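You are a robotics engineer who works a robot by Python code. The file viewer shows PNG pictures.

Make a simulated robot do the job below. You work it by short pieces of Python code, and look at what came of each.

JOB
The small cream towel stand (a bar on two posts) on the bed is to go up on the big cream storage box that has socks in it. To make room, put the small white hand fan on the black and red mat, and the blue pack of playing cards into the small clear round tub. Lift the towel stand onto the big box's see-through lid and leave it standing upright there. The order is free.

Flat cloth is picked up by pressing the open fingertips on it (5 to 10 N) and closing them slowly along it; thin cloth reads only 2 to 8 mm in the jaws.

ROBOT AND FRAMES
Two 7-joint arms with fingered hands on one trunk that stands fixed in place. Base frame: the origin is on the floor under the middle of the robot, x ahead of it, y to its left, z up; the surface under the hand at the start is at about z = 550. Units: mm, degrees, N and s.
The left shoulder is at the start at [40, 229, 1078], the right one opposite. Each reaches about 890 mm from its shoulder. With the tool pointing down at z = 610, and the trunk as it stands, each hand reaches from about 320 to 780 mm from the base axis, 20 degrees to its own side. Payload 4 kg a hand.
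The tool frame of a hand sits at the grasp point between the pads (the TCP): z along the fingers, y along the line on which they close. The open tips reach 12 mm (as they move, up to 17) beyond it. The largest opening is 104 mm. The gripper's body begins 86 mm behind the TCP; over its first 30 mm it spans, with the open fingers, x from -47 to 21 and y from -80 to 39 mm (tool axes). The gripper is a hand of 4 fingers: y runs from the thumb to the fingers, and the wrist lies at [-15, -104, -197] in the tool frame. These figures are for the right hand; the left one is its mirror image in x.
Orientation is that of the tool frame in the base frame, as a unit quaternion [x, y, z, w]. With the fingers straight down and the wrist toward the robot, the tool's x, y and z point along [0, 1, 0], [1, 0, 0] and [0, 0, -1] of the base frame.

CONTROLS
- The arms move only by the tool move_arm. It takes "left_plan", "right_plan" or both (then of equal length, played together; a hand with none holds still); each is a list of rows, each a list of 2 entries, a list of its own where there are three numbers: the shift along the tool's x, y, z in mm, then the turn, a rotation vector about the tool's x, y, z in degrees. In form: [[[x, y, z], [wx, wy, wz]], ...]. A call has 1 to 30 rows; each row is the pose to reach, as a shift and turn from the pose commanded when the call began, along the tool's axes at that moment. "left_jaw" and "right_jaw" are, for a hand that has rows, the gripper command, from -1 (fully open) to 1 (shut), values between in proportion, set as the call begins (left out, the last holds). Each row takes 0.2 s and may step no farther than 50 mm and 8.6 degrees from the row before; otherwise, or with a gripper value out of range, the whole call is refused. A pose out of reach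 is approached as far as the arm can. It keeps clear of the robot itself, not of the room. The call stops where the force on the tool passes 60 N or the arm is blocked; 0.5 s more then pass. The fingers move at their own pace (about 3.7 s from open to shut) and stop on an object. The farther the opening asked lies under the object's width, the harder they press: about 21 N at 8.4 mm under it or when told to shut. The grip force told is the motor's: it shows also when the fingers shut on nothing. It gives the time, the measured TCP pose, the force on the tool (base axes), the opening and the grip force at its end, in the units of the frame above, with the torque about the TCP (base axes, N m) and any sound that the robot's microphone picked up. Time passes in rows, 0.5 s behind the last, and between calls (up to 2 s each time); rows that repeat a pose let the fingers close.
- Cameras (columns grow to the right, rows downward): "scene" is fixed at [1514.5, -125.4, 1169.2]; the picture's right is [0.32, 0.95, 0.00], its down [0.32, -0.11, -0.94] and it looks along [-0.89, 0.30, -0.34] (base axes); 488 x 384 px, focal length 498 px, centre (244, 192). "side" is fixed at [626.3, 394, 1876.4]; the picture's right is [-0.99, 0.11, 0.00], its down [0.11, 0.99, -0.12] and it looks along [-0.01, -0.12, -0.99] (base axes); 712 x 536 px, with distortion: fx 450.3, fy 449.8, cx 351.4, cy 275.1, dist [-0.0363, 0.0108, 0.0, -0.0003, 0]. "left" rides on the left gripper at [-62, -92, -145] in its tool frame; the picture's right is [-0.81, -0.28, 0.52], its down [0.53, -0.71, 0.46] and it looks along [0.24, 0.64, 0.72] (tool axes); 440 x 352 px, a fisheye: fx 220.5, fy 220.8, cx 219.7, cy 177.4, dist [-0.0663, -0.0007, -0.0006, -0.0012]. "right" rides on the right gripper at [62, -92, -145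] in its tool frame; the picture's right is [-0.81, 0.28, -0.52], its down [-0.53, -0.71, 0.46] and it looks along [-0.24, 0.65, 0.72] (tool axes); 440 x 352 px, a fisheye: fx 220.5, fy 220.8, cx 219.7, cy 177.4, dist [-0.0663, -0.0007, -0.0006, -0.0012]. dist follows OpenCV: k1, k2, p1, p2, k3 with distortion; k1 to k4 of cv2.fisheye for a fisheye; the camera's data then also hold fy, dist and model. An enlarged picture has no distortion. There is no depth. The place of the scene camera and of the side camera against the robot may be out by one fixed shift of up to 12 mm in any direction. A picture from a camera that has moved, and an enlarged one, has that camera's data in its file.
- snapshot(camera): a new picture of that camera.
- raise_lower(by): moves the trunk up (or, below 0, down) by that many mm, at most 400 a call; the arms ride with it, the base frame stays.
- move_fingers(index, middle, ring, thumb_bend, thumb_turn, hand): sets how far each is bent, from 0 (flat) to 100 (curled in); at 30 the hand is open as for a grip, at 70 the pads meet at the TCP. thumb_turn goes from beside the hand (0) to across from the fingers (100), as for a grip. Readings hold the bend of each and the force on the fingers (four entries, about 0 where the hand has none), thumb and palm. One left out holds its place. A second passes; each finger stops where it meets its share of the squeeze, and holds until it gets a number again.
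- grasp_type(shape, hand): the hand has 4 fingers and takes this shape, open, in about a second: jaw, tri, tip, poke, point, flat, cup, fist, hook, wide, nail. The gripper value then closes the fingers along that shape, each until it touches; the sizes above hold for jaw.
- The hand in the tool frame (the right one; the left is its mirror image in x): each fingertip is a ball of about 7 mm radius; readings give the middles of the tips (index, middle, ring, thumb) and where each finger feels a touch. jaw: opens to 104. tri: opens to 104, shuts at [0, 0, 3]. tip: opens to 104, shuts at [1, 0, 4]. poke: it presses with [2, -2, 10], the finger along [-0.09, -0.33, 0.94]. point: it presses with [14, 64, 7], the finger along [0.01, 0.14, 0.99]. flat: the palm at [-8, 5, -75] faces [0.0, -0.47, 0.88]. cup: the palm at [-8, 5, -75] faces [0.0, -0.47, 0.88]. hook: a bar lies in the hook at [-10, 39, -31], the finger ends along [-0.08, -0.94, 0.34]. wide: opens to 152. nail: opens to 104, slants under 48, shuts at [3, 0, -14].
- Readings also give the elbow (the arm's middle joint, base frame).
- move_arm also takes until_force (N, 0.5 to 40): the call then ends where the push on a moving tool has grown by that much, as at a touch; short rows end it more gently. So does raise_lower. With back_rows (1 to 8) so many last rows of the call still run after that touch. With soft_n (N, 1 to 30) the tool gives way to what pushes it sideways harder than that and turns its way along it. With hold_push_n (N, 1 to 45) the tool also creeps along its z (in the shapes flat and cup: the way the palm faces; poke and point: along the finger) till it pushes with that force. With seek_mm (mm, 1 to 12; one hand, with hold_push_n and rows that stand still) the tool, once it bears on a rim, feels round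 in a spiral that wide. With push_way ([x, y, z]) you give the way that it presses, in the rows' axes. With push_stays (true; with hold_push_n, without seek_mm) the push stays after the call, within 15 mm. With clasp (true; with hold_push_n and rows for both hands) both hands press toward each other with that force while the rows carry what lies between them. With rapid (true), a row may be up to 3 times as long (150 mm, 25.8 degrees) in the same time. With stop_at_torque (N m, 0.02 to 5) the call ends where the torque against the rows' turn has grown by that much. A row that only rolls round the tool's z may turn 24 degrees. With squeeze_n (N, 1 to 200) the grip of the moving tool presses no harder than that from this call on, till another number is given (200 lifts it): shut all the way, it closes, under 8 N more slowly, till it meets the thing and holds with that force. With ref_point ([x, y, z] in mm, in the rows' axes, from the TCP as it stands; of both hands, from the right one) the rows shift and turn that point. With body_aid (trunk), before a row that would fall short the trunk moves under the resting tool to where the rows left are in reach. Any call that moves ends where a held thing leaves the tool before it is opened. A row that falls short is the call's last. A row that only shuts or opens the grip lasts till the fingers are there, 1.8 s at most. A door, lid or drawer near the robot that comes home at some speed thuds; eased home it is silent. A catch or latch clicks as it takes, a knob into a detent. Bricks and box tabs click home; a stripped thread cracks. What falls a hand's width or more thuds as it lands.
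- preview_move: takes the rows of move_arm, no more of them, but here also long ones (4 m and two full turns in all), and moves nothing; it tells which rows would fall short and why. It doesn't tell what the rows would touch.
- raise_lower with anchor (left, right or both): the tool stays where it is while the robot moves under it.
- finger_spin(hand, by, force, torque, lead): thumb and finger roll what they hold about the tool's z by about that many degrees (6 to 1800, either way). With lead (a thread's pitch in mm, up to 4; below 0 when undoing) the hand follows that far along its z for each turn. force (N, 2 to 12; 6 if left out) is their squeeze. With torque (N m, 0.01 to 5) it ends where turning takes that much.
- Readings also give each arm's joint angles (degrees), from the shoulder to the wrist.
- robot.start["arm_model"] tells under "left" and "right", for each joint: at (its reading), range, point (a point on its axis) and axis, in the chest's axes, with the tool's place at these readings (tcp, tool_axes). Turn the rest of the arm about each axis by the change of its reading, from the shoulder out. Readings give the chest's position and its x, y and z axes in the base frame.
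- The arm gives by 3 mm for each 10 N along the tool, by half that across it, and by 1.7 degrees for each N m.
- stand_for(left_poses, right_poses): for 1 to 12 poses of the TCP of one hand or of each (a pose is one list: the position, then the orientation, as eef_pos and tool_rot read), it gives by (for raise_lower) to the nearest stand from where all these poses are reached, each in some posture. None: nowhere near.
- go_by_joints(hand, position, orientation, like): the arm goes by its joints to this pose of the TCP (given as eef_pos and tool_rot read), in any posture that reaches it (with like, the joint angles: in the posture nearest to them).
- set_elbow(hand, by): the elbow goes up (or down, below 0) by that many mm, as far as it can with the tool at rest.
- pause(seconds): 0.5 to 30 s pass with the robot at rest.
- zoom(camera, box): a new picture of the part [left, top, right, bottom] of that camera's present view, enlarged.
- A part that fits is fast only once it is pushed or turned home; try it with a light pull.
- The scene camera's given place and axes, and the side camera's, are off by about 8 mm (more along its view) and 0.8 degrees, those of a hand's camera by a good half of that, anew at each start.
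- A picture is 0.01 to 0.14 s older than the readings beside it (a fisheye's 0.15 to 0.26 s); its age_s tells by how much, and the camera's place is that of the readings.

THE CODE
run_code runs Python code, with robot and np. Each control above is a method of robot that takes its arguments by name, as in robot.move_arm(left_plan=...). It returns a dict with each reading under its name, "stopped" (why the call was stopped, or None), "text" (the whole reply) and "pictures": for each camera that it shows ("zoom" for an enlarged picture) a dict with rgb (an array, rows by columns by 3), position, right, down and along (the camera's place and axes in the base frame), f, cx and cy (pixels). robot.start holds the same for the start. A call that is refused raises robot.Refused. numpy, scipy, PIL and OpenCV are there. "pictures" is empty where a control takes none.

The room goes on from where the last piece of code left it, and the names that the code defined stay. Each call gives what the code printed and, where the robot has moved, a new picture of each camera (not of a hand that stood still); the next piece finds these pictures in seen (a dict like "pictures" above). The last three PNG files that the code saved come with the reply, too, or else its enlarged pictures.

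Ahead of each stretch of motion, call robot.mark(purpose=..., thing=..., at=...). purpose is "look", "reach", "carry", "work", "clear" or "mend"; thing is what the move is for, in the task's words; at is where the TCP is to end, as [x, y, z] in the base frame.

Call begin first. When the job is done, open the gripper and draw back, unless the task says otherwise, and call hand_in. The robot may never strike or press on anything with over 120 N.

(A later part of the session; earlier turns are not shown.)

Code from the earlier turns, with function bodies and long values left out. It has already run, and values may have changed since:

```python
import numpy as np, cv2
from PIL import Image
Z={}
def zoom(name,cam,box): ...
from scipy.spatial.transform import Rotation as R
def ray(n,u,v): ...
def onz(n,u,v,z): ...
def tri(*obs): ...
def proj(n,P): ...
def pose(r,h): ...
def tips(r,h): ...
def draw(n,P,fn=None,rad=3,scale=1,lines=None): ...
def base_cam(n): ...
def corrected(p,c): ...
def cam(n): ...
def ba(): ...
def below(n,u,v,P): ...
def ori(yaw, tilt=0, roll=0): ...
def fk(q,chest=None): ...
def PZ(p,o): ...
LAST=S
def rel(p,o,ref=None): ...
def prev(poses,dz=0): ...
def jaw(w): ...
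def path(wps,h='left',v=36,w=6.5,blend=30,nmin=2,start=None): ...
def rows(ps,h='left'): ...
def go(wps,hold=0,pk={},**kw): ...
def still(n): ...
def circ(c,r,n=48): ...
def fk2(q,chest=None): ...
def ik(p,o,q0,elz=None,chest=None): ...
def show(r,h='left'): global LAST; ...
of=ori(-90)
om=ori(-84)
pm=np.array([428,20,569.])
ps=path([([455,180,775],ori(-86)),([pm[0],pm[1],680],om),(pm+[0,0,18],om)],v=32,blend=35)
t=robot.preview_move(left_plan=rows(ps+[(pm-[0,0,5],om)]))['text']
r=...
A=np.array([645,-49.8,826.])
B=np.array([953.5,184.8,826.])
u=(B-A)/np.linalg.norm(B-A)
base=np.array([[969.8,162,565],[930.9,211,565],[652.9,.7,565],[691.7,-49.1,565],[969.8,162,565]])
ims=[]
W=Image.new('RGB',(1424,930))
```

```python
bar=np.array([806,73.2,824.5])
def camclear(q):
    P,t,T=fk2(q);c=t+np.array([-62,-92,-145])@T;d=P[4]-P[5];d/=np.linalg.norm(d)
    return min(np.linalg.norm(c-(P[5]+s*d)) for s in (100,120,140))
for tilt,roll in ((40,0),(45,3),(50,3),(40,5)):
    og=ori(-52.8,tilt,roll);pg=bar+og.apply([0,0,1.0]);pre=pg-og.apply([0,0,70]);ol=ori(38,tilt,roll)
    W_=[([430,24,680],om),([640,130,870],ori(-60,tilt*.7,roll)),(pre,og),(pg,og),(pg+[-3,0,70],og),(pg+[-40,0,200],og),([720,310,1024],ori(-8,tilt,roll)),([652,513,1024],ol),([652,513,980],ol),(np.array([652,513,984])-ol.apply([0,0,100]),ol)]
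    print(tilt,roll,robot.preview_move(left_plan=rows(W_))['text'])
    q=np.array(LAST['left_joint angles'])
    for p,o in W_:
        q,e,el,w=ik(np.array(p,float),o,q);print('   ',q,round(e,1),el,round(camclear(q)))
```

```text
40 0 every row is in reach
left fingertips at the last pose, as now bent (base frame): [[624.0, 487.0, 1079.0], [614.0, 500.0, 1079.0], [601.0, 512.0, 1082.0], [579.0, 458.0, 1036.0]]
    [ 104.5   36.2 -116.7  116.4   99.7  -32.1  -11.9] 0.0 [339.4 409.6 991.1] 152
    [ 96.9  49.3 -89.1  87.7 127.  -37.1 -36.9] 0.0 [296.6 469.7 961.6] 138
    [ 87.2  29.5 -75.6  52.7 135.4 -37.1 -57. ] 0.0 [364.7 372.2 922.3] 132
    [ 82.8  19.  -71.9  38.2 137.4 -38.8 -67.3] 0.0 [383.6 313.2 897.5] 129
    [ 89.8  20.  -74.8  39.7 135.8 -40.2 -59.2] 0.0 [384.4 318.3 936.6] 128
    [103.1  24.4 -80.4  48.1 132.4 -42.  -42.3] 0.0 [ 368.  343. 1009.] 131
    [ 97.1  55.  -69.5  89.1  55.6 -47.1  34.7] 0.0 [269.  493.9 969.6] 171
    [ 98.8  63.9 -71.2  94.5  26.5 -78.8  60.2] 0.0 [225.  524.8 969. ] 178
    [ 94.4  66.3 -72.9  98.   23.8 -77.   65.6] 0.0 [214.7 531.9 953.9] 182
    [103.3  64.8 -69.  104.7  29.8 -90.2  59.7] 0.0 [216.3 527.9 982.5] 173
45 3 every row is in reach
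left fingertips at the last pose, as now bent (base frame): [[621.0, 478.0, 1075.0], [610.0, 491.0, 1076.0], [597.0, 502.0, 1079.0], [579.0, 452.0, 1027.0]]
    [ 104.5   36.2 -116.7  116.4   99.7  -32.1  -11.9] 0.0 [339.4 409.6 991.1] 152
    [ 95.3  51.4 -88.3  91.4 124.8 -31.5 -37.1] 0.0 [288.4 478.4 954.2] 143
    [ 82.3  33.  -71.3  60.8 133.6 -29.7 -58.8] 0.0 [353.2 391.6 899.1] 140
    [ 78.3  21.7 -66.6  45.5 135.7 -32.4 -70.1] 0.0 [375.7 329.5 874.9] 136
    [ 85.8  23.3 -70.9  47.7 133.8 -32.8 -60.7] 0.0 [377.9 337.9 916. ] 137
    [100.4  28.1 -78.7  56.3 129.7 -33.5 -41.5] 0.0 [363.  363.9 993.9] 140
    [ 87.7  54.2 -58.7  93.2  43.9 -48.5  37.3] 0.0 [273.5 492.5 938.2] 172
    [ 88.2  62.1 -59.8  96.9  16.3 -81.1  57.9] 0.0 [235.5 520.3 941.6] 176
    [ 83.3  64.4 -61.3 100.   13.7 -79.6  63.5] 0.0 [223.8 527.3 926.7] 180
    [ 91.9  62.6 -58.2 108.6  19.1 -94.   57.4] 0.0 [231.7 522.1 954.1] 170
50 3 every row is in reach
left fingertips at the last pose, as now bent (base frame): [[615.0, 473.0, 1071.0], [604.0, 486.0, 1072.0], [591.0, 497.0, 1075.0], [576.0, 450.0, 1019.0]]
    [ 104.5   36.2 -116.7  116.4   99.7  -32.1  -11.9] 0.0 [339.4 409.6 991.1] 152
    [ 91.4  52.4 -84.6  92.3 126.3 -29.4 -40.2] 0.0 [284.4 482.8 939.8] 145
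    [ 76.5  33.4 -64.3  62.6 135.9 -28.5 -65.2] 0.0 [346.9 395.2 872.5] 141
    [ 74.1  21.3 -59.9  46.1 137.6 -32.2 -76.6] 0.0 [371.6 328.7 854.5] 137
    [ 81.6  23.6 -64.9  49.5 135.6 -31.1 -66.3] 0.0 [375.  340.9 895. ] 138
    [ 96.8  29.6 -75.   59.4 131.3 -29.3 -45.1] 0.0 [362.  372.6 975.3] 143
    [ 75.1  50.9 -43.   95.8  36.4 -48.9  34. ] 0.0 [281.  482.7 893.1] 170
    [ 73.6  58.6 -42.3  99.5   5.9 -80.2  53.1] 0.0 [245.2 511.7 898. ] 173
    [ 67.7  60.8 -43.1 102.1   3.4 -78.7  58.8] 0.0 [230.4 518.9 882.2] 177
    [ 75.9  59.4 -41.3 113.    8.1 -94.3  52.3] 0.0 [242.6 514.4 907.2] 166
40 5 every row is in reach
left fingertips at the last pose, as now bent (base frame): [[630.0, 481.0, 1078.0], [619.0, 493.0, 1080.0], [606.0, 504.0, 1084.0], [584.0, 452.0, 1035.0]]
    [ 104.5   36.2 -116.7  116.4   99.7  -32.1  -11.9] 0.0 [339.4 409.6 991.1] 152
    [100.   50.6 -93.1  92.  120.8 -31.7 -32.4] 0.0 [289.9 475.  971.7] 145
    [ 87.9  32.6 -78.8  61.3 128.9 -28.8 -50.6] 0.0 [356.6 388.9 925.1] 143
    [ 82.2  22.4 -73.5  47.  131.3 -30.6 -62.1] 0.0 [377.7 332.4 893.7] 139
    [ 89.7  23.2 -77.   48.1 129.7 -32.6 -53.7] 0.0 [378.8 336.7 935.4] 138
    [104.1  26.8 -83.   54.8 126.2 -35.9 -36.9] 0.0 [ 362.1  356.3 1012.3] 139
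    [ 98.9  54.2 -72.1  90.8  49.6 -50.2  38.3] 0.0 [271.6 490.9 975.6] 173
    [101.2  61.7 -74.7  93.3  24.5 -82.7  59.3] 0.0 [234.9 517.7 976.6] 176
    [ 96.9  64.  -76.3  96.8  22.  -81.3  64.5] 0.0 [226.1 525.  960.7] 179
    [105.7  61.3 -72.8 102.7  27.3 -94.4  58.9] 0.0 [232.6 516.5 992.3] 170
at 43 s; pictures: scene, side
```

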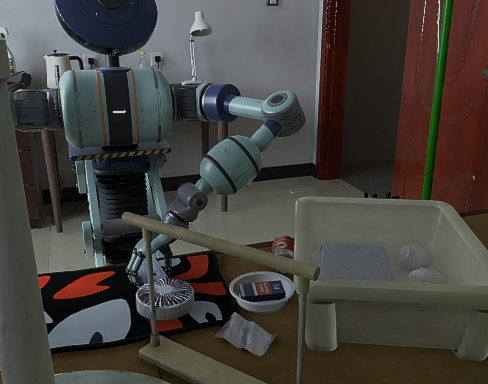

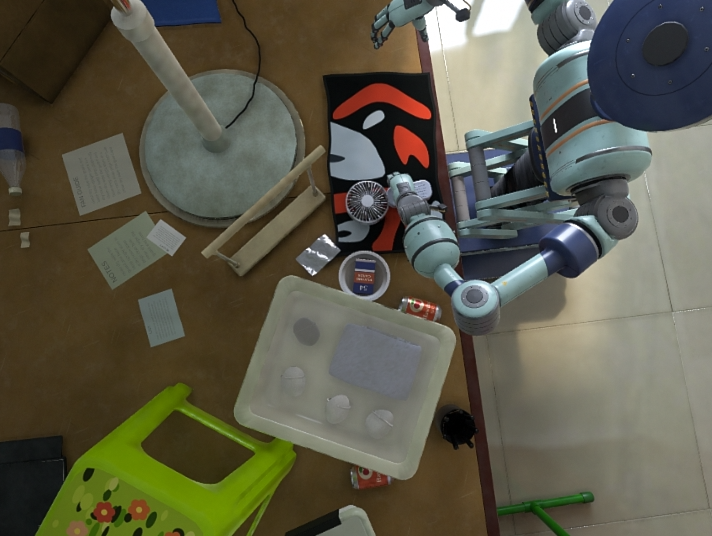

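```python
og=ori(-52.8,40,0);pg=bar+og.apply([0,0,1.0]);pre=pg-og.apply([0,0,50])
robot.mark(purpose='clear',thing='small white hand fan',at=[430,24,680])
r=show(robot.move_arm(left_plan=still(1),left_jaw=jaw(74)))
if max(r['left_finger forces'])<0.8:
    ps=path([([429,21,680],om),([640,135,865],ori(-60,28)),(pre,og)],v=35,blend=32)
    t=robot.preview_move(left_plan=rows(ps+[(pg,og),(pg+[-3,0,70],og),(pg+[-40,0,200],og)]))['text'];print(len(ps),t)
    if t.startswith('every'):
        robot.mark(purpose='reach',thing='small cream towel stand',at=pg.tolist())
        r=show(robot.move_arm(left_plan=rows(ps)))
A=np.array([645,-49.5,824.5]);B=np.array([953.5,185,824.5])
zoom('l_bar15','left',[120,90,340,310]);zoom('c_bar15','scene',[130,150,300,285]);zoom('s_bar15','side',[200,140,380,280])
for n in ('l_bar15','c_bar15','s_bar15'): draw(n,np.r_[tips(LAST,'left'),[bar]],lines=[np.array([A,B])])
```

```text
stopped: None
   time_s: 44.1
   left_eef_pos: [428.6, 19.5, 575.1]
   left_tool_rot: [0.999, 0.051, 0.001, 0.001]
   left_ft_force: [-0.4, 0.7, -0.5]
   left_mean force: [-0.18, 0.05, -0.1]
   left_ft_torque: [-0.04, 0.01, 0.02]
   left_gripper_width: 75.5
   left_grip_force: 0.0
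   left_bend: [41.0, 41.0, 41.0, 41.0, 99.0]
   left_finger forces: [0.0, 0.0, 0.1, 0.1, 0.1, 0.0]
   left_fingertips: [[-5.7, 44.1, 5.0], [11.9, 44.2, 4.7], [27.8, 44.6, 0.6], [-0.3, -45.3, 2.6]]
   left_joint angles: [95.1, 30.9, -124.5, 110.8, 86.0, -21.5, -6.6]
   left_elbow: [348.1, 385.2, 946.2]
   left joints allow a turn about the tool's z of: [0.0, 0.0]
   chest position: [12.4, -0.6, 934.7]
18 every row is in reach
left fingertips at the last pose, as now bent (base frame): [[783.0, 42.0, 1048.0], [798.0, 53.0, 1048.0], [809.0, 64.0, 1052.0], [746.0, 100.0, 992.0]]
stopped: None
   time_s: 48.2
   left_eef_pos: [786.6, 101.5, 860.1]
   left_tool_rot: [0.891, 0.302, 0.109, 0.322]
   left_ft_force: [0.2, 0.1, -0.1]
   left_ft_torque: [-0.03, 0.0, 0.0]
   left_gripper_width: 75.7
   left_grip_force: 0.0
   left_bend: [41.0, 41.0, 41.0, 40.0, 99.0]
   left_finger forces: [0.0, 0.0, 0.0, 0.1, 0.1, 0.0]
   left_fingertips: [[-5.7, 44.1, 5.0], [11.9, 44.2, 4.7], [27.8, 44.6, 0.6], [-0.3, -45.3, 2.6]]
   left_joint angles: [86.3, 28.2, -76.7, 51.5, 136.8, -35.7, -58.8]
   left_elbow: [356.1, 366.5, 921.9]
   left joints allow a turn about the tool's z of: [10.0, -40.0]
   chest position: [11.9, -0.3, 934.1]
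l_bar15 (440, 440, 3) {'position': array([636.3, 192.4, 910.5]), 'right': array([-0.6, -0.6, -0.6]), 'down': array([ 0.3,  0.5, -0.8]), 'along': array([ 0.8, -0.6, -0.1]), 'f': 321.0, 'cx': 192.5, 'cy': 162.6, 'age_s': 0.212}
c_bar15 (384, 488, 3) {'position': array([1514.5, -125.4, 1169.2]), 'right': array([0.3, 0.9, 0. ]), 'down': array([ 0.3, -0.1, -0.9]), 'along': array([-0.9,  0.3, -0.3]), 'f': 1417.9, 'cx': 326.5, 'cy': 119.5, 'age_s': 0.061}
s_bar15 (539, 712, 3) {'position': array([ 626.3,  394. , 1876.4]), 'right': array([-1. ,  0.1,  0. ]), 'down': array([ 0.1,  1. , -0.1]), 'along': array([-0. , -0.1, -1. ]), 'f': 1720.4, 'cx': 592.3, 'cy': 520.0, 'age_s': 0.089}
at 48 s; pictures: scene, left, side, l_bar15.png, c_bar15.png, s_bar15.png
```

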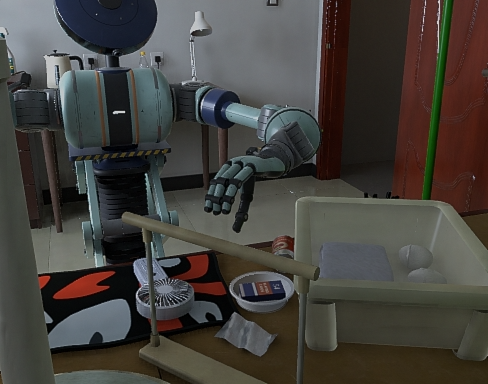

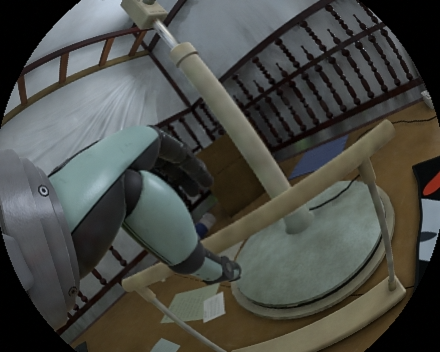

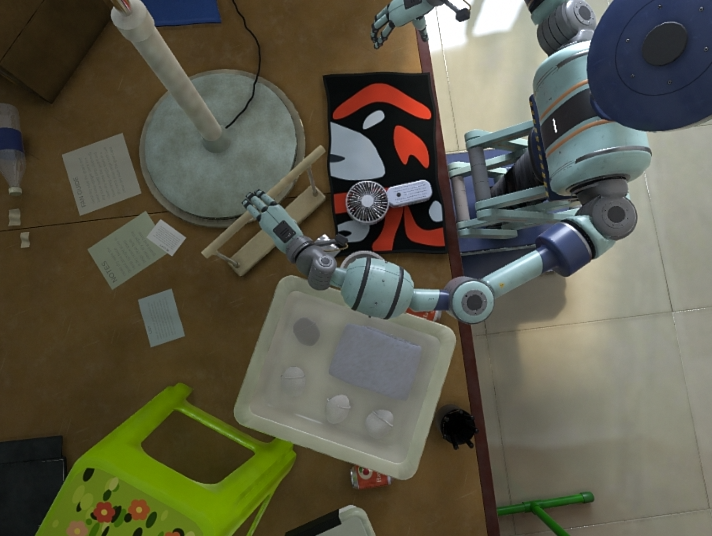

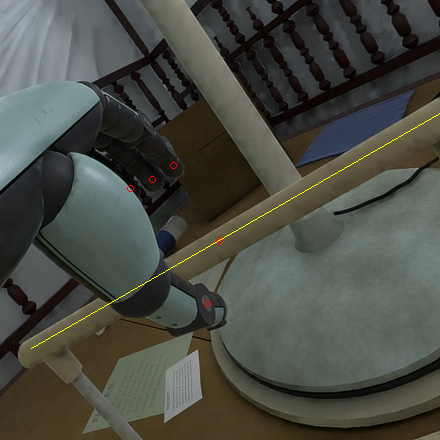

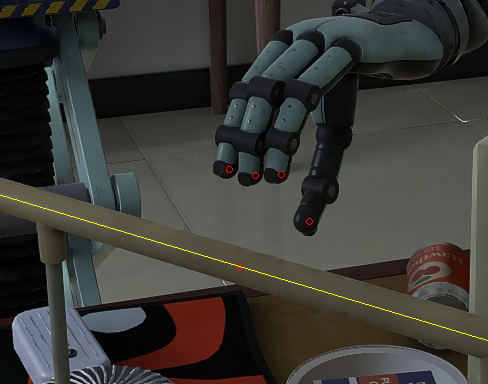

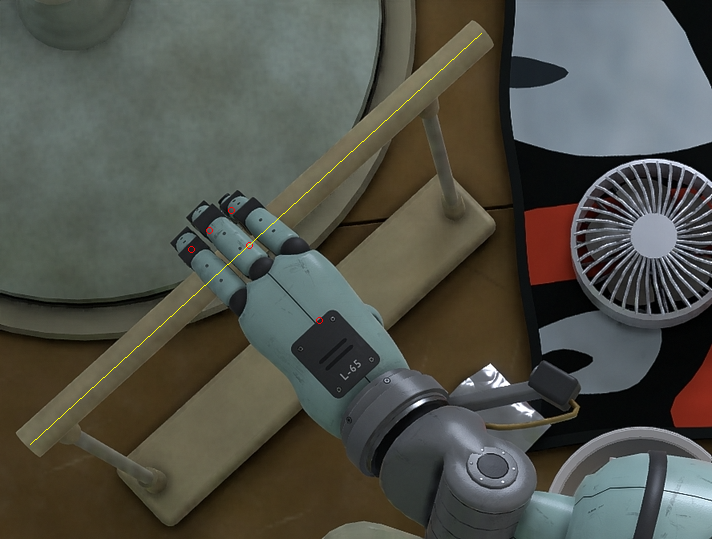

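```python
r=go([(pg,og)],pk=dict(v=14),left_jaw=jaw(46))
p,o=pose(LAST,'left');err=o.inv().apply(pg-p);print('err',err)
if r['stopped'] is None and np.linalg.norm(err)<6:
    plan=still(2) if np.linalg.norm(err[1:])<1.5 else rows([(pg,og)]*2)
    r=show(robot.move_arm(left_plan=plan,left_jaw=1.0))
    p,o=pose(LAST,'left');print('bar in tool',o.inv().apply(bar-p))
zoom('l_bar16','left',[140,110,300,290]);zoom('c_bar16','scene',[165,190,265,275]);zoom('s_bar16','side',[200,140,380,280])
```

```text
stopped: None
   time_s: 50.0
   left_eef_pos: [806.5, 70.4, 824.5]
   left_tool_rot: [0.89, 0.299, 0.108, 0.327]
   left_ft_force: [-0.1, 1.5, -0.5]
   left_ft_torque: [-0.02, 0.04, -0.02]
   left_gripper_width: 45.6
   left_grip_force: 0.0
   left_bend: [52.0, 53.0, 52.0, 53.0, 100.0]
   left_finger forces: [0.0, 0.0, 0.0, 0.1, 0.0, 0.1]
   left_fingertips: [[-6.7, 29.7, 3.8], [10.8, 30.7, 4.5], [27.5, 30.6, 0.4], [-0.3, -30.9, 3.3]]
   left_joint angles: [82.8, 19.4, -72.2, 39.2, 137.4, -38.3, -66.7]
   left_elbow: [373.3, 319.0, 903.2]
   left joints allow a turn about the tool's z of: [0.0, -20.0]
   chest position: [12.0, 0.0, 934.1]
err [ 1.3 -1.9 -0.6]
stopped: None
   time_s: 50.8
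   left_eef_pos: [805.4, 72.5, 824.2]
   left_tool_rot: [0.892, 0.298, 0.11, 0.322]
   left_ft_force: [0.5, -0.5, -0.7]
   left_ft_torque: [0.0, -0.03, 0.02]
   left_gripper_width: 25.5
   left_grip_force: 0.0
   left_bend: [59.0, 61.0, 59.0, 60.0, 100.0]
   left_finger forces: [0.1, 0.0, 0.0, 0.1, 0.0, 0.1]
   left_fingertips: [[-5.8, 21.0, 3.8], [11.1, 19.0, 4.8], [27.9, 22.2, 0.2], [-0.5, -21.6, 3.1]]
   left_joint angles: [83.0, 19.7, -72.5, 39.7, 137.0, -38.3, -66.3]
   left_elbow: [374.8, 319.1, 902.4]
   left joints allow a turn about the tool's z of: [0.0, -20.0]
   chest position: [12.0, -0.2, 934.1]
bar in tool [ 0.9  0.  -0.4]
l_bar16 (440, 440, 3) {'position': array([658.2, 165.9, 875.9]), 'right': array([-0.6, -0.6, -0.6]), 'down': array([ 0.3,  0.5, -0.8]), 'along': array([ 0.8, -0.6, -0.1]), 'f': 464.0, 'cx': 218.9, 'cy': 156.0, 'age_s': 0.213}
c_bar16 (384, 488, 3) {'position': array([1514.5, -125.4, 1169.2]), 'right': array([0.3, 0.9, 0. ]), 'down': array([ 0.3, -0.1, -0.9]), 'along': array([-0.9,  0.3, -0.3]), 'f': 2252.0, 'cx': 375.0, 'cy': 9.0, 'age_s': 0.062}
s_bar16 (539, 712, 3) {'position': array([ 626.3,  394. , 1876.4]), 'right': array([-1. ,  0.1,  0. ]), 'down': array([ 0.1,  1. , -0.1]), 'along': array([-0. , -0.1, -1. ]), 'f': 1720.4, 'cx': 592.3, 'cy': 520.0, 'age_s': 0.09}
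at 51 s; pictures: scene, left, side, l_bar16.png, c_bar16.png, s_bar16.png
```

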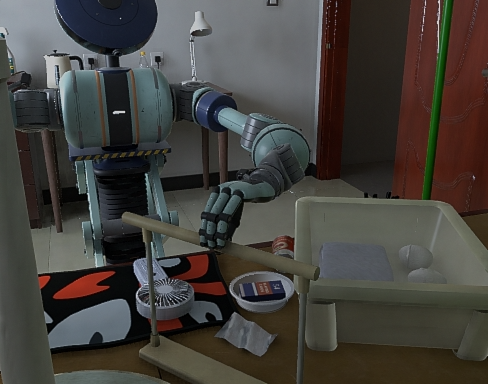

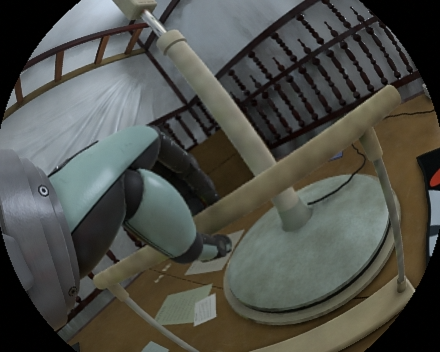

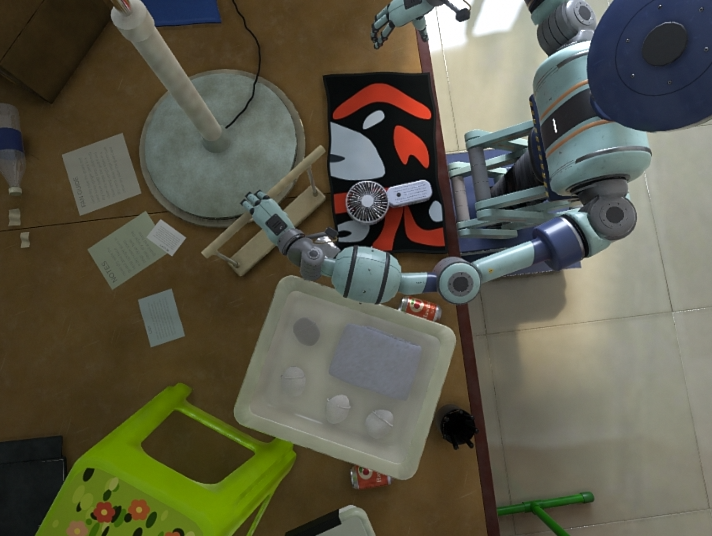

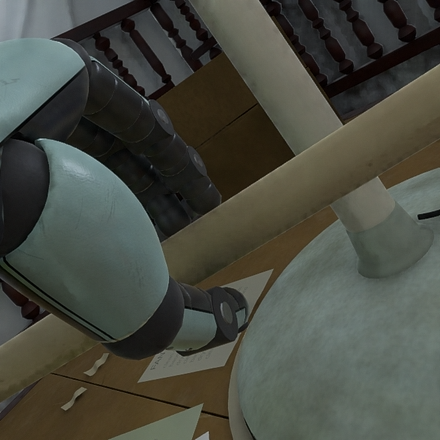

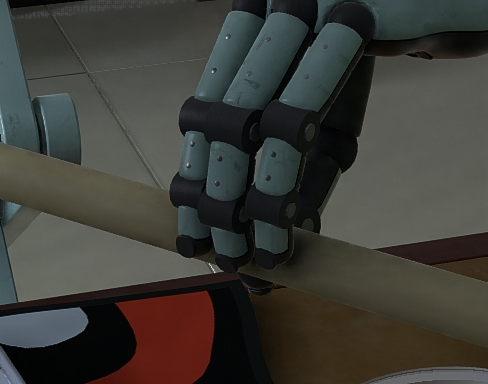

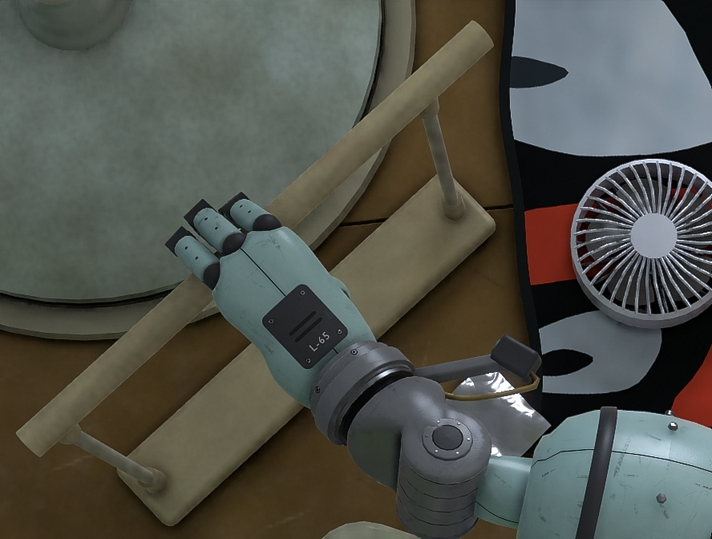

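```python
r=show(robot.move_arm(left_plan=still(1),left_jaw=1.0))
zoom('l_bar17','left',[140,110,300,290]);Z['l_full17']=r['pictures'].get('left')
p,o=pose(LAST,'left');stand_grasp=(p.copy(),o)
if r['left_grip_force']>15 and r['left_gripper_width']>8 and r['left_finger forces'][4]>12:
    robot.mark(purpose='carry',thing='small cream towel stand',at=[652,513,984])
    r=go([(p+[-2,0,40],o)],pk=dict(v=10))
zoom('l_bar18','left',[140,110,300,290]);zoom('c_bar18','scene',[105,170,345,384])
```

```text
stopped: None
   time_s: 52.1
   left_eef_pos: [806.6, 74.0, 822.5]
   left_tool_rot: [0.891, 0.299, 0.11, 0.322]
   left_ft_force: [0.2, -0.3, -0.7]
   left_mean force: [0.05, -0.38, 0.11]
   left_ft_torque: [0.05, -0.06, -0.04]
   left_gripper_width: 10.6
   left_grip_force: 21.2
   left_bend: [67.0, 67.0, 66.0, 64.0, 100.0]
   left_finger forces: [10.1, 5.4, 3.7, 0.1, 20.7, 0.0]
   left_fingertips: [[-6.8, 11.0, 4.2], [10.5, 12.4, 4.1], [26.4, 11.8, 1.0], [-1.0, -15.5, 3.7]]
   left_touch: [[-7.6, 7.7, 2.9], [10.3, 6.0, 1.1], [27.2, 7.3, -1.6], [-1.2, -11.2, -0.2]]
   left_joint angles: [82.9, 19.8, -72.4, 39.8, 137.0, -38.3, -66.5]
   left_elbow: [373.8, 319.5, 902.4]
   left joints allow a turn about the tool's z of: [0.0, -20.0]
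   chest position: [12.3, -0.2, 934.1]
l_bar17 (440, 440, 3) {'position': array([657.1, 165.4, 874.4]), 'right': array([-0.6, -0.6, -0.6]), 'down': array([ 0.3,  0.5, -0.8]), 'along': array([ 0.8, -0.6, -0.1]), 'f': 464.0, 'cx': 218.9, 'cy': 156.0, 'age_s': 0.212}
stopped: None
   time_s: 54.4
   left_eef_pos: [804.2, 73.4, 861.4]
   left_tool_rot: [0.891, 0.299, 0.109, 0.323]
   left_ft_force: [-0.1, -0.3, -3.7]
   left_ft_torque: [-0.04, 0.0, -0.03]
   left_gripper_width: 10.2
   left_grip_force: 19.9
   left_bend: [67.0, 67.0, 67.0, 64.0, 100.0]
   left_finger forces: [10.7, 4.8, 2.6, 0.0, 20.1, 0.0]
   left_fingertips: [[-6.1, 10.7, 3.5], [10.7, 10.6, 3.9], [27.6, 11.5, -0.2], [-1.0, -15.5, 3.7]]
   left_touch: [[-7.0, 8.6, 1.7], [10.9, 6.6, 0.8], [26.9, 7.2, -1.4], [-0.6, -10.5, -0.7]]
   left_joint angles: [86.4, 20.9, -73.2, 42.0, 134.5, -38.7, -60.6]
   left_elbow: [374.2, 326.5, 920.4]
   left joints allow a turn about the tool's z of: [0.0, -20.0]
   chest position: [12.5, 0.1, 934.6]
l_bar18 (440, 440, 3) {'position': array([655. , 166.1, 914.7]), 'right': array([-0.6, -0.6, -0.6]), 'down': array([ 0.3,  0.5, -0.8]), 'along': array([ 0.8, -0.6, -0.1]), 'f': 464.0, 'cx': 218.9, 'cy': 156.0, 'age_s': 0.207}
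c_bar18 (384, 488, 3) {'position': array([1514.5, -125.4, 1169.2]), 'right': array([0.3, 0.9, 0. ]), 'down': array([ 0.3, -0.1, -0.9]), 'along': array([-0.9,  0.3, -0.3]), 'f': 894.5, 'cx': 278.1, 'cy': 39.5, 'age_s': 0.056}
at 54 s; pictures: scene, left, side, l_bar17.png, l_bar18.png, c_bar18.png
```

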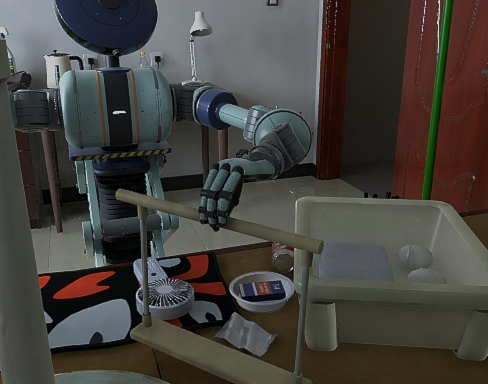

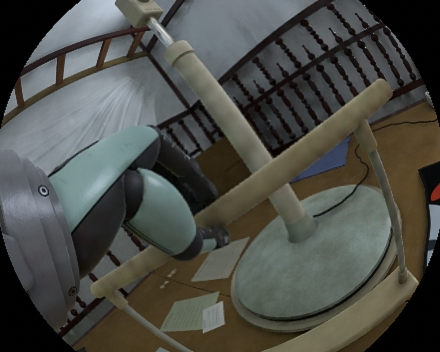

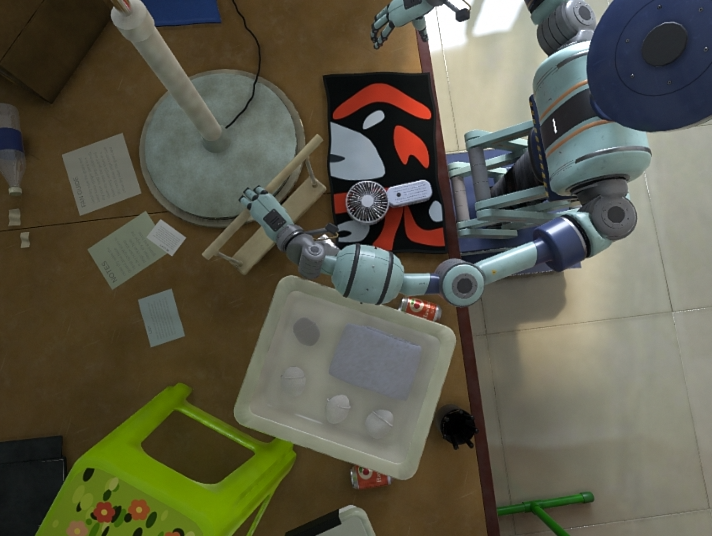

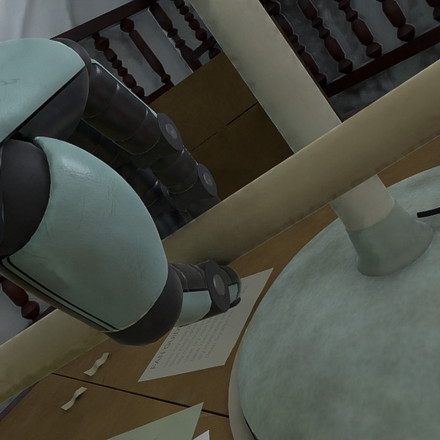

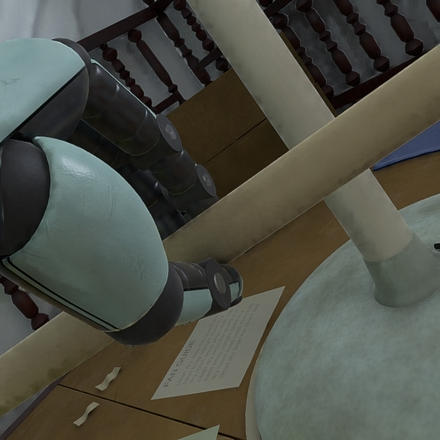

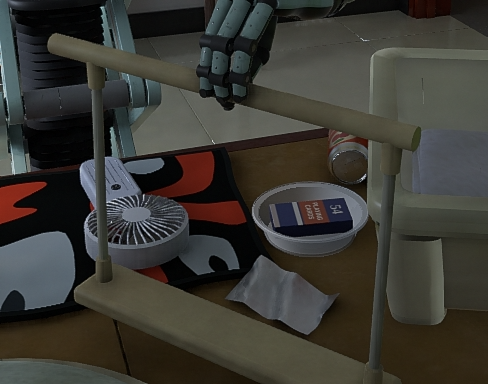

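```python
zoom('s_bar18','side',[190,120,350,290]);zoom('r_bar18','right',[80,0,170,140]);zoom('c_bar18b','scene',[110,175,335,384])
Z['l_full18']=robot.snapshot(camera='left')['pictures']['left']
```

```text
s_bar18 (539, 712, 3) {'position': array([ 626.3,  394. , 1876.4]), 'right': array([-1. ,  0.1,  0. ]), 'down': array([ 0.1,  1. , -0.1]), 'along': array([-0. , -0.1, -1. ]), 'f': 1414.8, 'cx': 613.6, 'cy': 491.8, 'age_s': 0.084}
r_bar18 (440, 440, 3) {'position': array([ 335.2, -210.8, 1027.9]), 'right': array([ 0.3, -0.8,  0.5]), 'down': array([-0.7, -0.5, -0.5]), 'along': array([ 0.6, -0.2, -0.7]), 'f': 223.4, 'cx': 478.9, 'cy': 478.9, 'age_s': 0.251}
c_bar18b (384, 488, 3) {'position': array([1514.5, -125.4, 1169.2]), 'right': array([0.3, 0.9, 0. ]), 'down': array([ 0.3, -0.1, -0.9]), 'along': array([-0.9,  0.3, -0.3]), 'f': 915.9, 'cx': 283.5, 'cy': 31.2, 'age_s': 0.056}
at 54 s; pictures: s_bar18.png, r_bar18.png, c_bar18b.png
```

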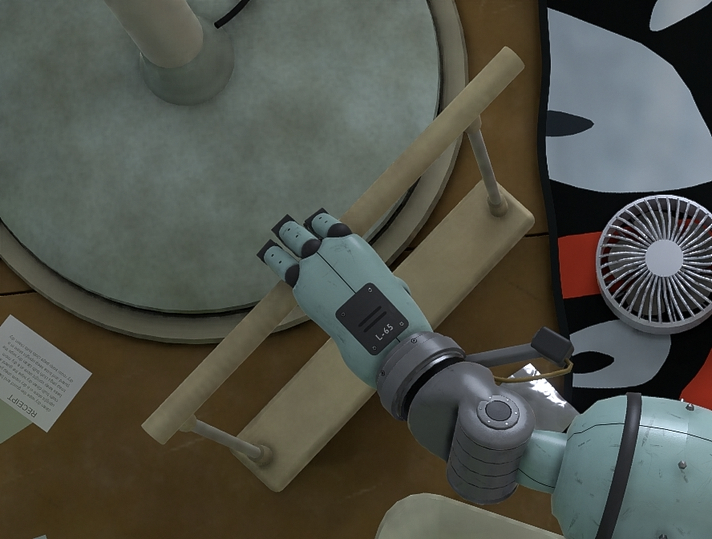

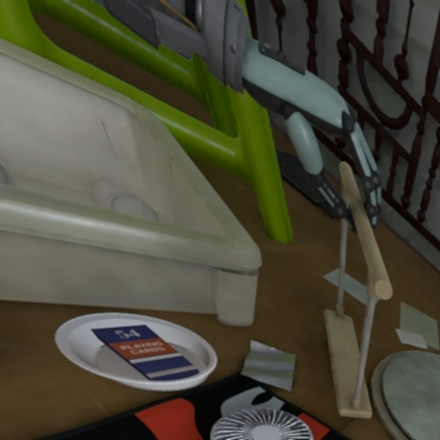

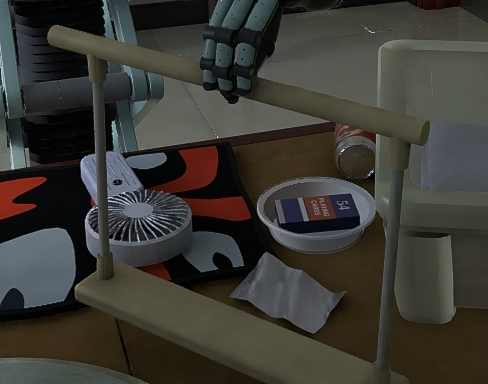

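```python
def stand_frame(Rr,Ll,cR,cL):
    u=(Ll-Rr)/np.linalg.norm(Ll-Rr);m=(cR+cL)/2;w=(Rr+u*((m-Rr)@u))-m;h=np.linalg.norm(w);w/=h;v=np.cross(w,u)
    print('az',np.degrees(np.arctan2(u[1],u[0])).round(1),'pitch',np.degrees(np.arcsin(u[2])).round(1),'roll',np.degrees(np.arcsin(v[2])).round(1),'h',h.round(1),'mid',m)
    return m,R.from_matrix(np.stack([u,v,w],1))
Rr=tri(('s_bar18',515,56),('c_bar18b',53,36));Ll=tri(('s_bar18',152,435),('c_bar18b',425,133))
cR=tri(('s_bar18',496,201),('c_bar18b',104,257));cL=tri(('s_bar18',258,451),('c_bar18b',382,366))
print(Rr,Ll,cR,cL)
m,os_=stand_frame(Rr[0],Ll[0],cR[0],cL[0])
print('at rest: collar',tri(('s_standA',387,387),('c_stand',101,283)),tri(('s_stand',440,56),('c_stand',39,45)),tri(('s_stand',88,374),('c_stand',430,160)))
c0=tri(('s_standA',387,387),('c_stand',101,283))[0]
stand_frame(tri(('s_stand',440,56),('c_stand',39,45))[0],tri(('s_stand',87,375),('c_stand',430,160))[0],c0,onz('s_standB',390,349,c0[2]))
```

```text
(array([646.8, -58.6, 871.2]), array([0.2, 0.2])) (array([942.3, 195.6, 860.9]), array([0.4, 0.4])) (array([683.8, -28.9, 636.5]), array([1., 1.])) (array([921.3, 176.4, 628.8]), array([0.5, 0.5]))
az 40.7 pitch -1.5 roll -0.3 h 233.1 mid [802.5  73.7 632.6]
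at rest: collar (array([687.1, -15.4, 591.7]), array([1.9, 1.9])) (array([643.8, -51. , 824.9]), array([1.3, 1.3])) (array([953.5, 183.9, 826.4]), array([0.3, 0.3]))
az 37.2 pitch 0.2 roll 0.4 h 234.1 mid [812.6  79.2 591.7]
at 54 s; pictures: none, as the robot has not moved
```

```python
p,o=pose(LAST,'left')
foot=m-os_.apply([0,0,41.7])
def hand_for(az,xyz):
    D=R.from_euler('z',az,degrees=True)*os_.inv(); return np.array(xyz,float)+D.apply(p-foot),D*o
pL,oL=hand_for(132,[650,516,710]);print(pL,foot)
_,oM=hand_for(84,[0,0,0]);_,oU=hand_for(43,[0,0,0])
ps=path([(p+[-36,8,172],oU),([722,305,1033],oM),(pL+[0,0,46],oL),(pL+[0,0,22],oL)],v=27,w=5.2,blend=18)
print(len(ps),np.array([x for x,_ in ps]))
t=robot.preview_move(left_plan=rows(ps))['text'];print(t)
if t.startswith('every') and len(ps)<=30:
    robot.mark(purpose='carry',thing='small cream towel stand',at=pL.tolist())
    r=show(robot.move_arm(left_plan=rows(ps)))
zoom('s_19','side',[225,260,485,490]);zoom('c_19','scene',[280,55,488,310])
```

```text
[655.2 514.  980.4] [801.8  72.8 590.9]
27 [[ 802.3   73.8  870.6]
 [ 797.6   74.9  892.8]
 [ 792.1   76.1  919. ]
 [ 786.7   77.3  945.2]
 [ 781.2   78.5  971.4]
 [ 775.7   79.9  997.4]
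 [ 770.2   84.  1020.5]
 [ 764.8   99.5 1031.7]
 [ 759.4  124.2 1033.3]
 [ 753.9  150.4 1033.3]
 [ 748.5  176.6 1033.2]
 [ 743.1  202.8 1033.2]
 [ 737.7  229.1 1033.1]
 [ 732.3  255.3 1033.1]
 [ 726.8  281.4 1033. ]
 [ 720.9  306.5 1032.8]
 [ 714.1  329.7 1032.2]
 [ 706.9  352.2 1031.5]
 [ 699.7  374.7 1030.8]
 [ 692.6  397.1 1030.1]
 [ 685.4  419.6 1029.4]
 [ 678.2  442.1 1028.7]
 [ 671.1  464.5 1028. ]
 [ 663.9  486.7 1027. ]
 [ 658.   505.4 1021.9]
 [ 655.7  512.7 1008.9]
 [ 655.2  514.  1002.4]]
every row is in reach
left fingertips at the last pose, as now bent (base frame): [[664.0, 515.0, 1009.0], [653.0, 528.0, 1009.0], [642.0, 541.0, 1014.0], [645.0, 507.0, 993.0]]
stopped: None
   time_s: 60.2
   left_eef_pos: [652.0, 515.2, 1006.6]
   left_tool_rot: [0.409, 0.847, 0.312, 0.135]
   left_ft_force: [0.2, -0.9, -3.2]
   left_ft_torque: [-0.01, 0.01, 0.02]
   left_gripper_width: 10.3
   left_grip_force: 20.8
   left_bend: [67.0, 67.0, 67.0, 63.0, 100.0]
   left_finger forces: [10.0, 4.6, 4.2, 0.0, 19.8, 0.0]
   left_fingertips: [[-5.4, 10.5, 4.5], [10.4, 10.6, 3.7], [27.8, 11.9, 0.5], [1.1, -14.3, 2.5]]
   left_touch: [[-5.2, 7.6, 0.4], [9.6, 6.7, 0.9], [27.1, 7.4, -1.4], [0.2, -11.4, -0.7]]
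   left_joint angles: [133.9, 62.8, -121.2, 96.5, 35.6, -71.0, 77.1]
   left_elbow: [180.9, 522.0, 1052.1]
   left joints allow a turn about the tool's z of: [130.0, -120.0]
   chest position: [12.6, 0.8, 935.1]
s_19 (539, 712, 3) {'position': array([ 626.3,  394. , 1876.4]), 'right': array([-1. ,  0.1,  0. ]), 'down': array([ 0.1,  1. , -0.1]), 'along': array([-0. , -0.1, -1. ]), 'f': 1042.7, 'cx': 347.2, 'cy': 35.1, 'age_s': 0.081}
c_19 (384, 488, 3) {'position': array([1514.5, -125.4, 1169.2]), 'right': array([0.3, 0.9, 0. ]), 'down': array([ 0.3, -0.1, -0.9]), 'along': array([-0.9,  0.3, -0.3]), 'f': 750.7, 'cx': 120.6, 'cy': 206.3, 'age_s': 0.053}
at 60 s; pictures: scene, left, side, s_19.png, c_19.png
```

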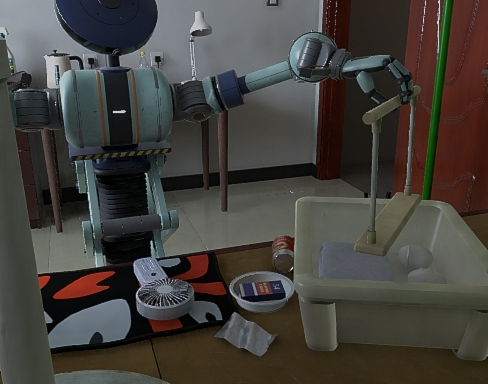

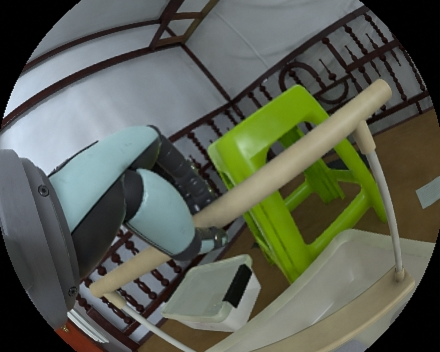

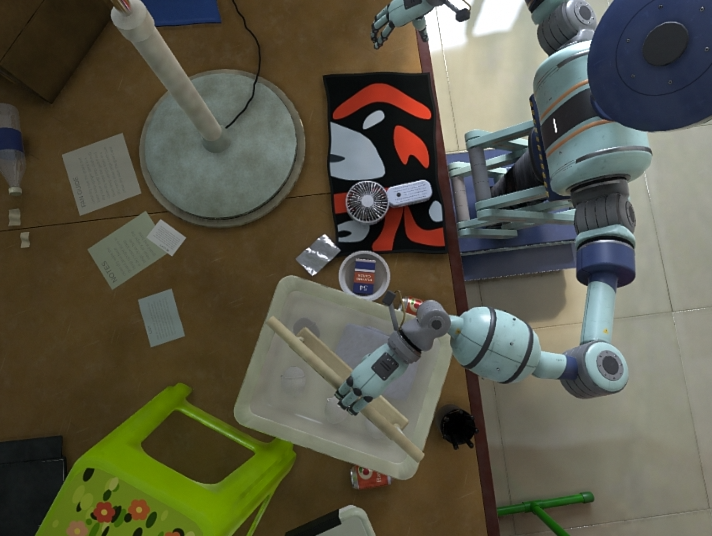

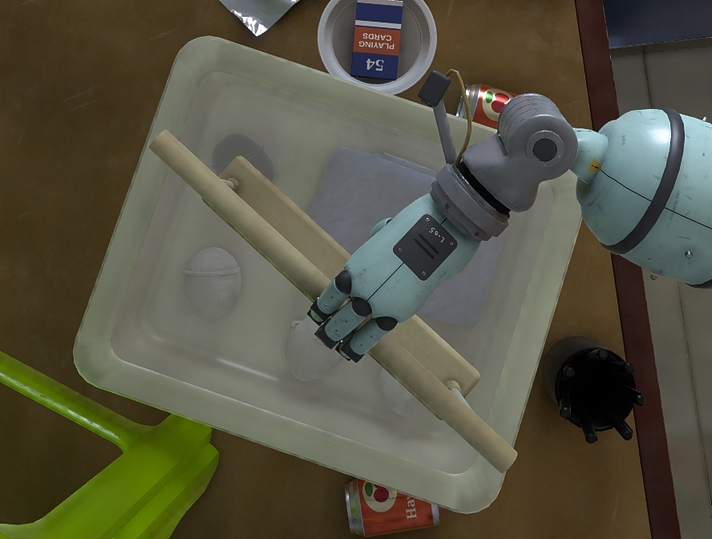

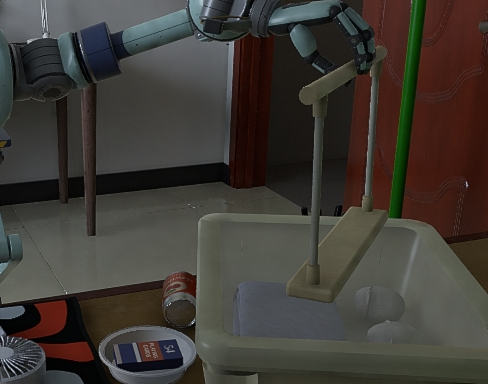

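```python
Rr=tri(('s_19',157,138),('c_19',306,96));Ll=tri(('s_19',510,463),('c_19',383,52))
cR=tri(('s_19',232,183),('c_19',313,266));cL=tri(('s_19',452,388),('c_19',367,197))
print(Rr,Ll,cR,cL);m2,os2=stand_frame(Rr[0],Ll[0],cR[0],cL[0])
lean=np.degrees(np.arccos(os2.as_matrix()[2,2]));print(lean)
if lean<2.5:
    p,o=pose(LAST,'left')
    r=go([([p[0],p[1],974],o)],pk=dict(v=3.6),until_force=3.5)
zoom('s_20','side',[225,260,485,490]);zoom('c_20','scene',[320,80,450,290])
```

```text
(array([ 780.3,  360.5, 1006.8]), array([1.3, 1.3])) (array([ 522.5,  656.5, 1010.2]), array([2.6, 2.6])) (array([748.9, 409.6, 773.9]), array([1.2, 1.2])) (array([544. , 643. , 778.1]), array([0.8, 0.8]))
az 131.1 pitch 0.5 roll -2.0 h 232.8 mid [646.4 526.3 776. ]
2.017235932448011
stopped: stopped in row 10 (left hand): the force on the tool changed by as much as was asked; the commanded pose now lies on the row's line, as far along as the tool got
   time_s: 62.6
   left_eef_pos: [652.4, 512.7, 982.3]
   left_tool_rot: [0.408, 0.847, 0.312, 0.135]
   left_ft_force: [0.4, 0.3, -2.9]
   left_ft_torque: [0.01, -0.03, 0.01]
   left_gripper_width: 8.0
   left_grip_force: 21.0
   left_bend: [71.0, 72.0, 70.0, 67.0, 100.0]
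   left_finger forces: [9.7, 1.1, 1.5, 0.0, 13.6, 0.1]
   left_fingertips: [[-7.6, 5.8, 1.7], [10.1, 2.7, 1.0], [27.3, 8.4, -1.2], [-0.3, -5.8, -1.0]]
   left_touch: [[-9.4, 11.3, -12.9], [9.4, 5.4, -5.3], [28.5, 10.2, -9.6], [0.4, -5.3, -11.2]]
   left_joint angles: [132.7, 63.2, -122.9, 98.1, 33.5, -70.7, 80.4]
   left_elbow: [177.8, 524.5, 1043.9]
   left joints allow a turn about the tool's z of: [140.0, -120.0]
   chest position: [13.6, -0.8, 935.1]
   stopped in row 10 (left hand): the force on the tool changed by as much as was asked; the commanded pose now lies on the row's line, as far along as the tool got
s_20 (539, 712, 3) {'position': array([ 626.3,  394. , 1876.4]), 'right': array([-1. ,  0.1,  0. ]), 'down': array([ 0.1,  1. , -0.1]), 'along': array([-0. , -0.1, -1. ]), 'f': 1042.7, 'cx': 347.2, 'cy': 35.1, 'age_s': 0.092}
c_20 (384, 488, 3) {'position': array([1514.5, -125.4, 1169.2]), 'right': array([0.3, 0.9, 0. ]), 'down': array([ 0.3, -0.1, -0.9]), 'along': array([-0.9,  0.3, -0.3]), 'f': 911.5, 'cx': 41.8, 'cy': 204.8, 'age_s': 0.064}
at 63 s; pictures: scene, left, side, s_20.png, c_20.png
```

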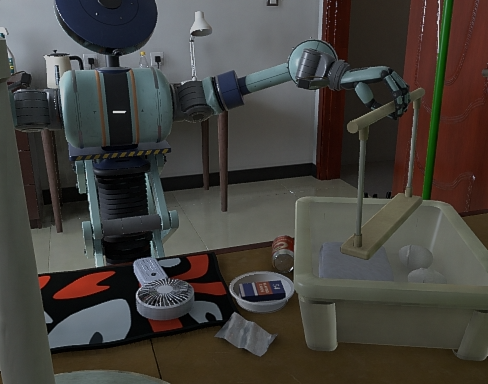

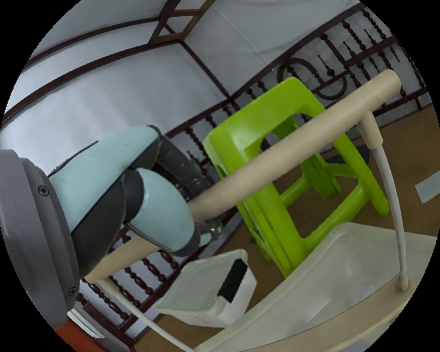

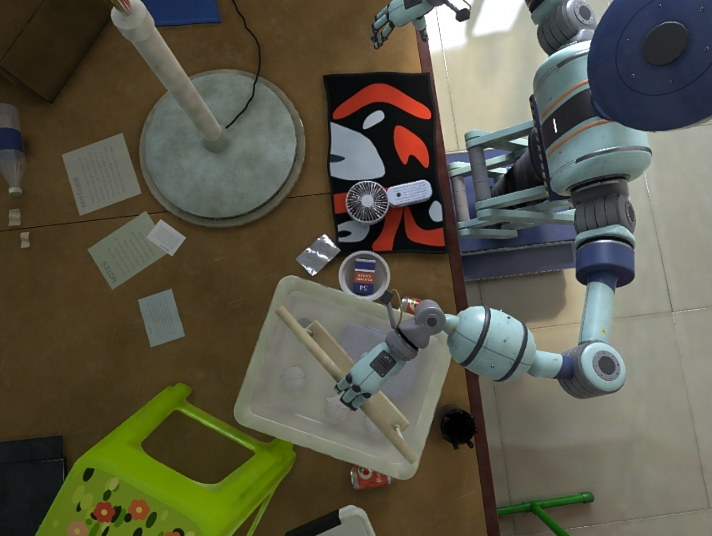

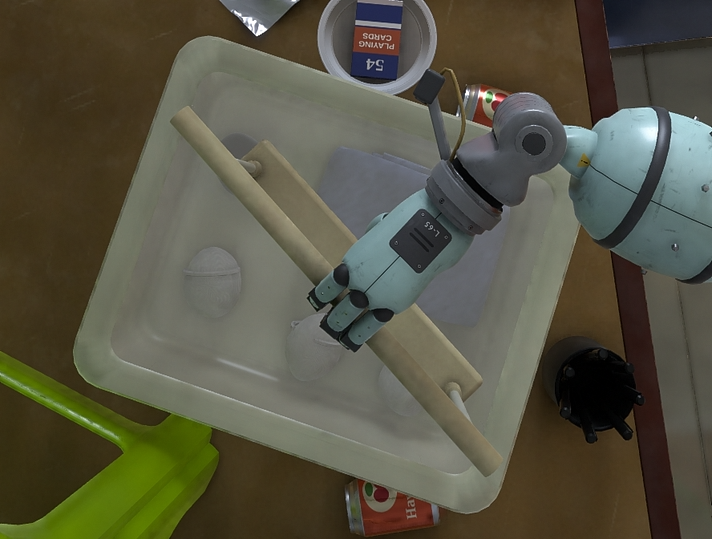

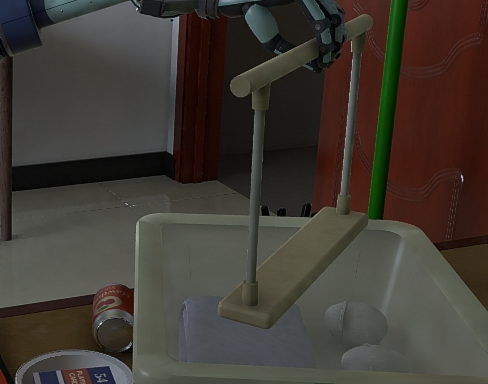

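```python
Rr=tri(('s_20',179,113),('c_20',240,87));Ll=tri(('s_20',493,469),('c_20',367,21))
cR=tri(('s_20',253,168),('c_20',250,284));cL=tri(('s_20',452,391),('c_20',344,196))
print(Rr,Ll,cR,cL);m2,os2=stand_frame(Rr[0],Ll[0],cR[0],cL[0])
foot=m2-os2.apply([0,0,41.7]);print(foot,[foot+os2.apply([a,b,0]) for a in(-175,175) for b in (-31,31)])
p,o=pose(LAST,'left');uu=os2.apply([1,0,0]);bp=Rr[0]+uu*((p-Rr[0])@uu);print('bar in tool',o.inv().apply(bp-p),np.round(o.inv().apply(uu),3).tolist())
zoom('l_20','left',[140,110,300,290]);zoom('c_20b','scene',[340,60,430,140])
```

```text
(array([763.3, 341.7, 989.2]), array([0.1, 0.1])) (array([ 535.5,  659.1, 1007.5]), array([1., 1.])) (array([725.9, 395.2, 758.2]), array([0.2, 0.2])) (array([544.4, 647.3, 774.2]), array([1.4, 1.4]))
az 125.7 pitch 2.7 roll -0.1 h 233.1 mid [635.1 521.3 766.2]
[634.1 522.9 724.5] [array([761.2, 399. , 716.4]), array([710.8, 362.8, 716.3]), array([557.4, 683. , 732.8]), array([507. , 646.9, 732.6])]
bar in tool [  0.2   3.1 -18.8] [0.998, 0.059, 0.022]
l_20 (440, 440, 3) {'position': array([ 564.4,  361.3, 1033.1]), 'right': array([ 0.6, -0.5, -0.6]), 'down': array([-0.6,  0.3, -0.8]), 'along': array([ 0.6,  0.8, -0.1]), 'f': 464.0, 'cx': 218.9, 'cy': 156.0, 'age_s': 0.215}
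c_20b (384, 488, 3) {'position': array([1514.5, -125.4, 1169.2]), 'right': array([0.3, 0.9, 0. ]), 'down': array([ 0.3, -0.1, -0.9]), 'along': array([-0.9,  0.3, -0.3]), 'f': 2392.8, 'cx': -432.8, 'cy': 633.6, 'age_s': 0.064}
at 63 s; pictures: l_20.png, c_20b.png
```

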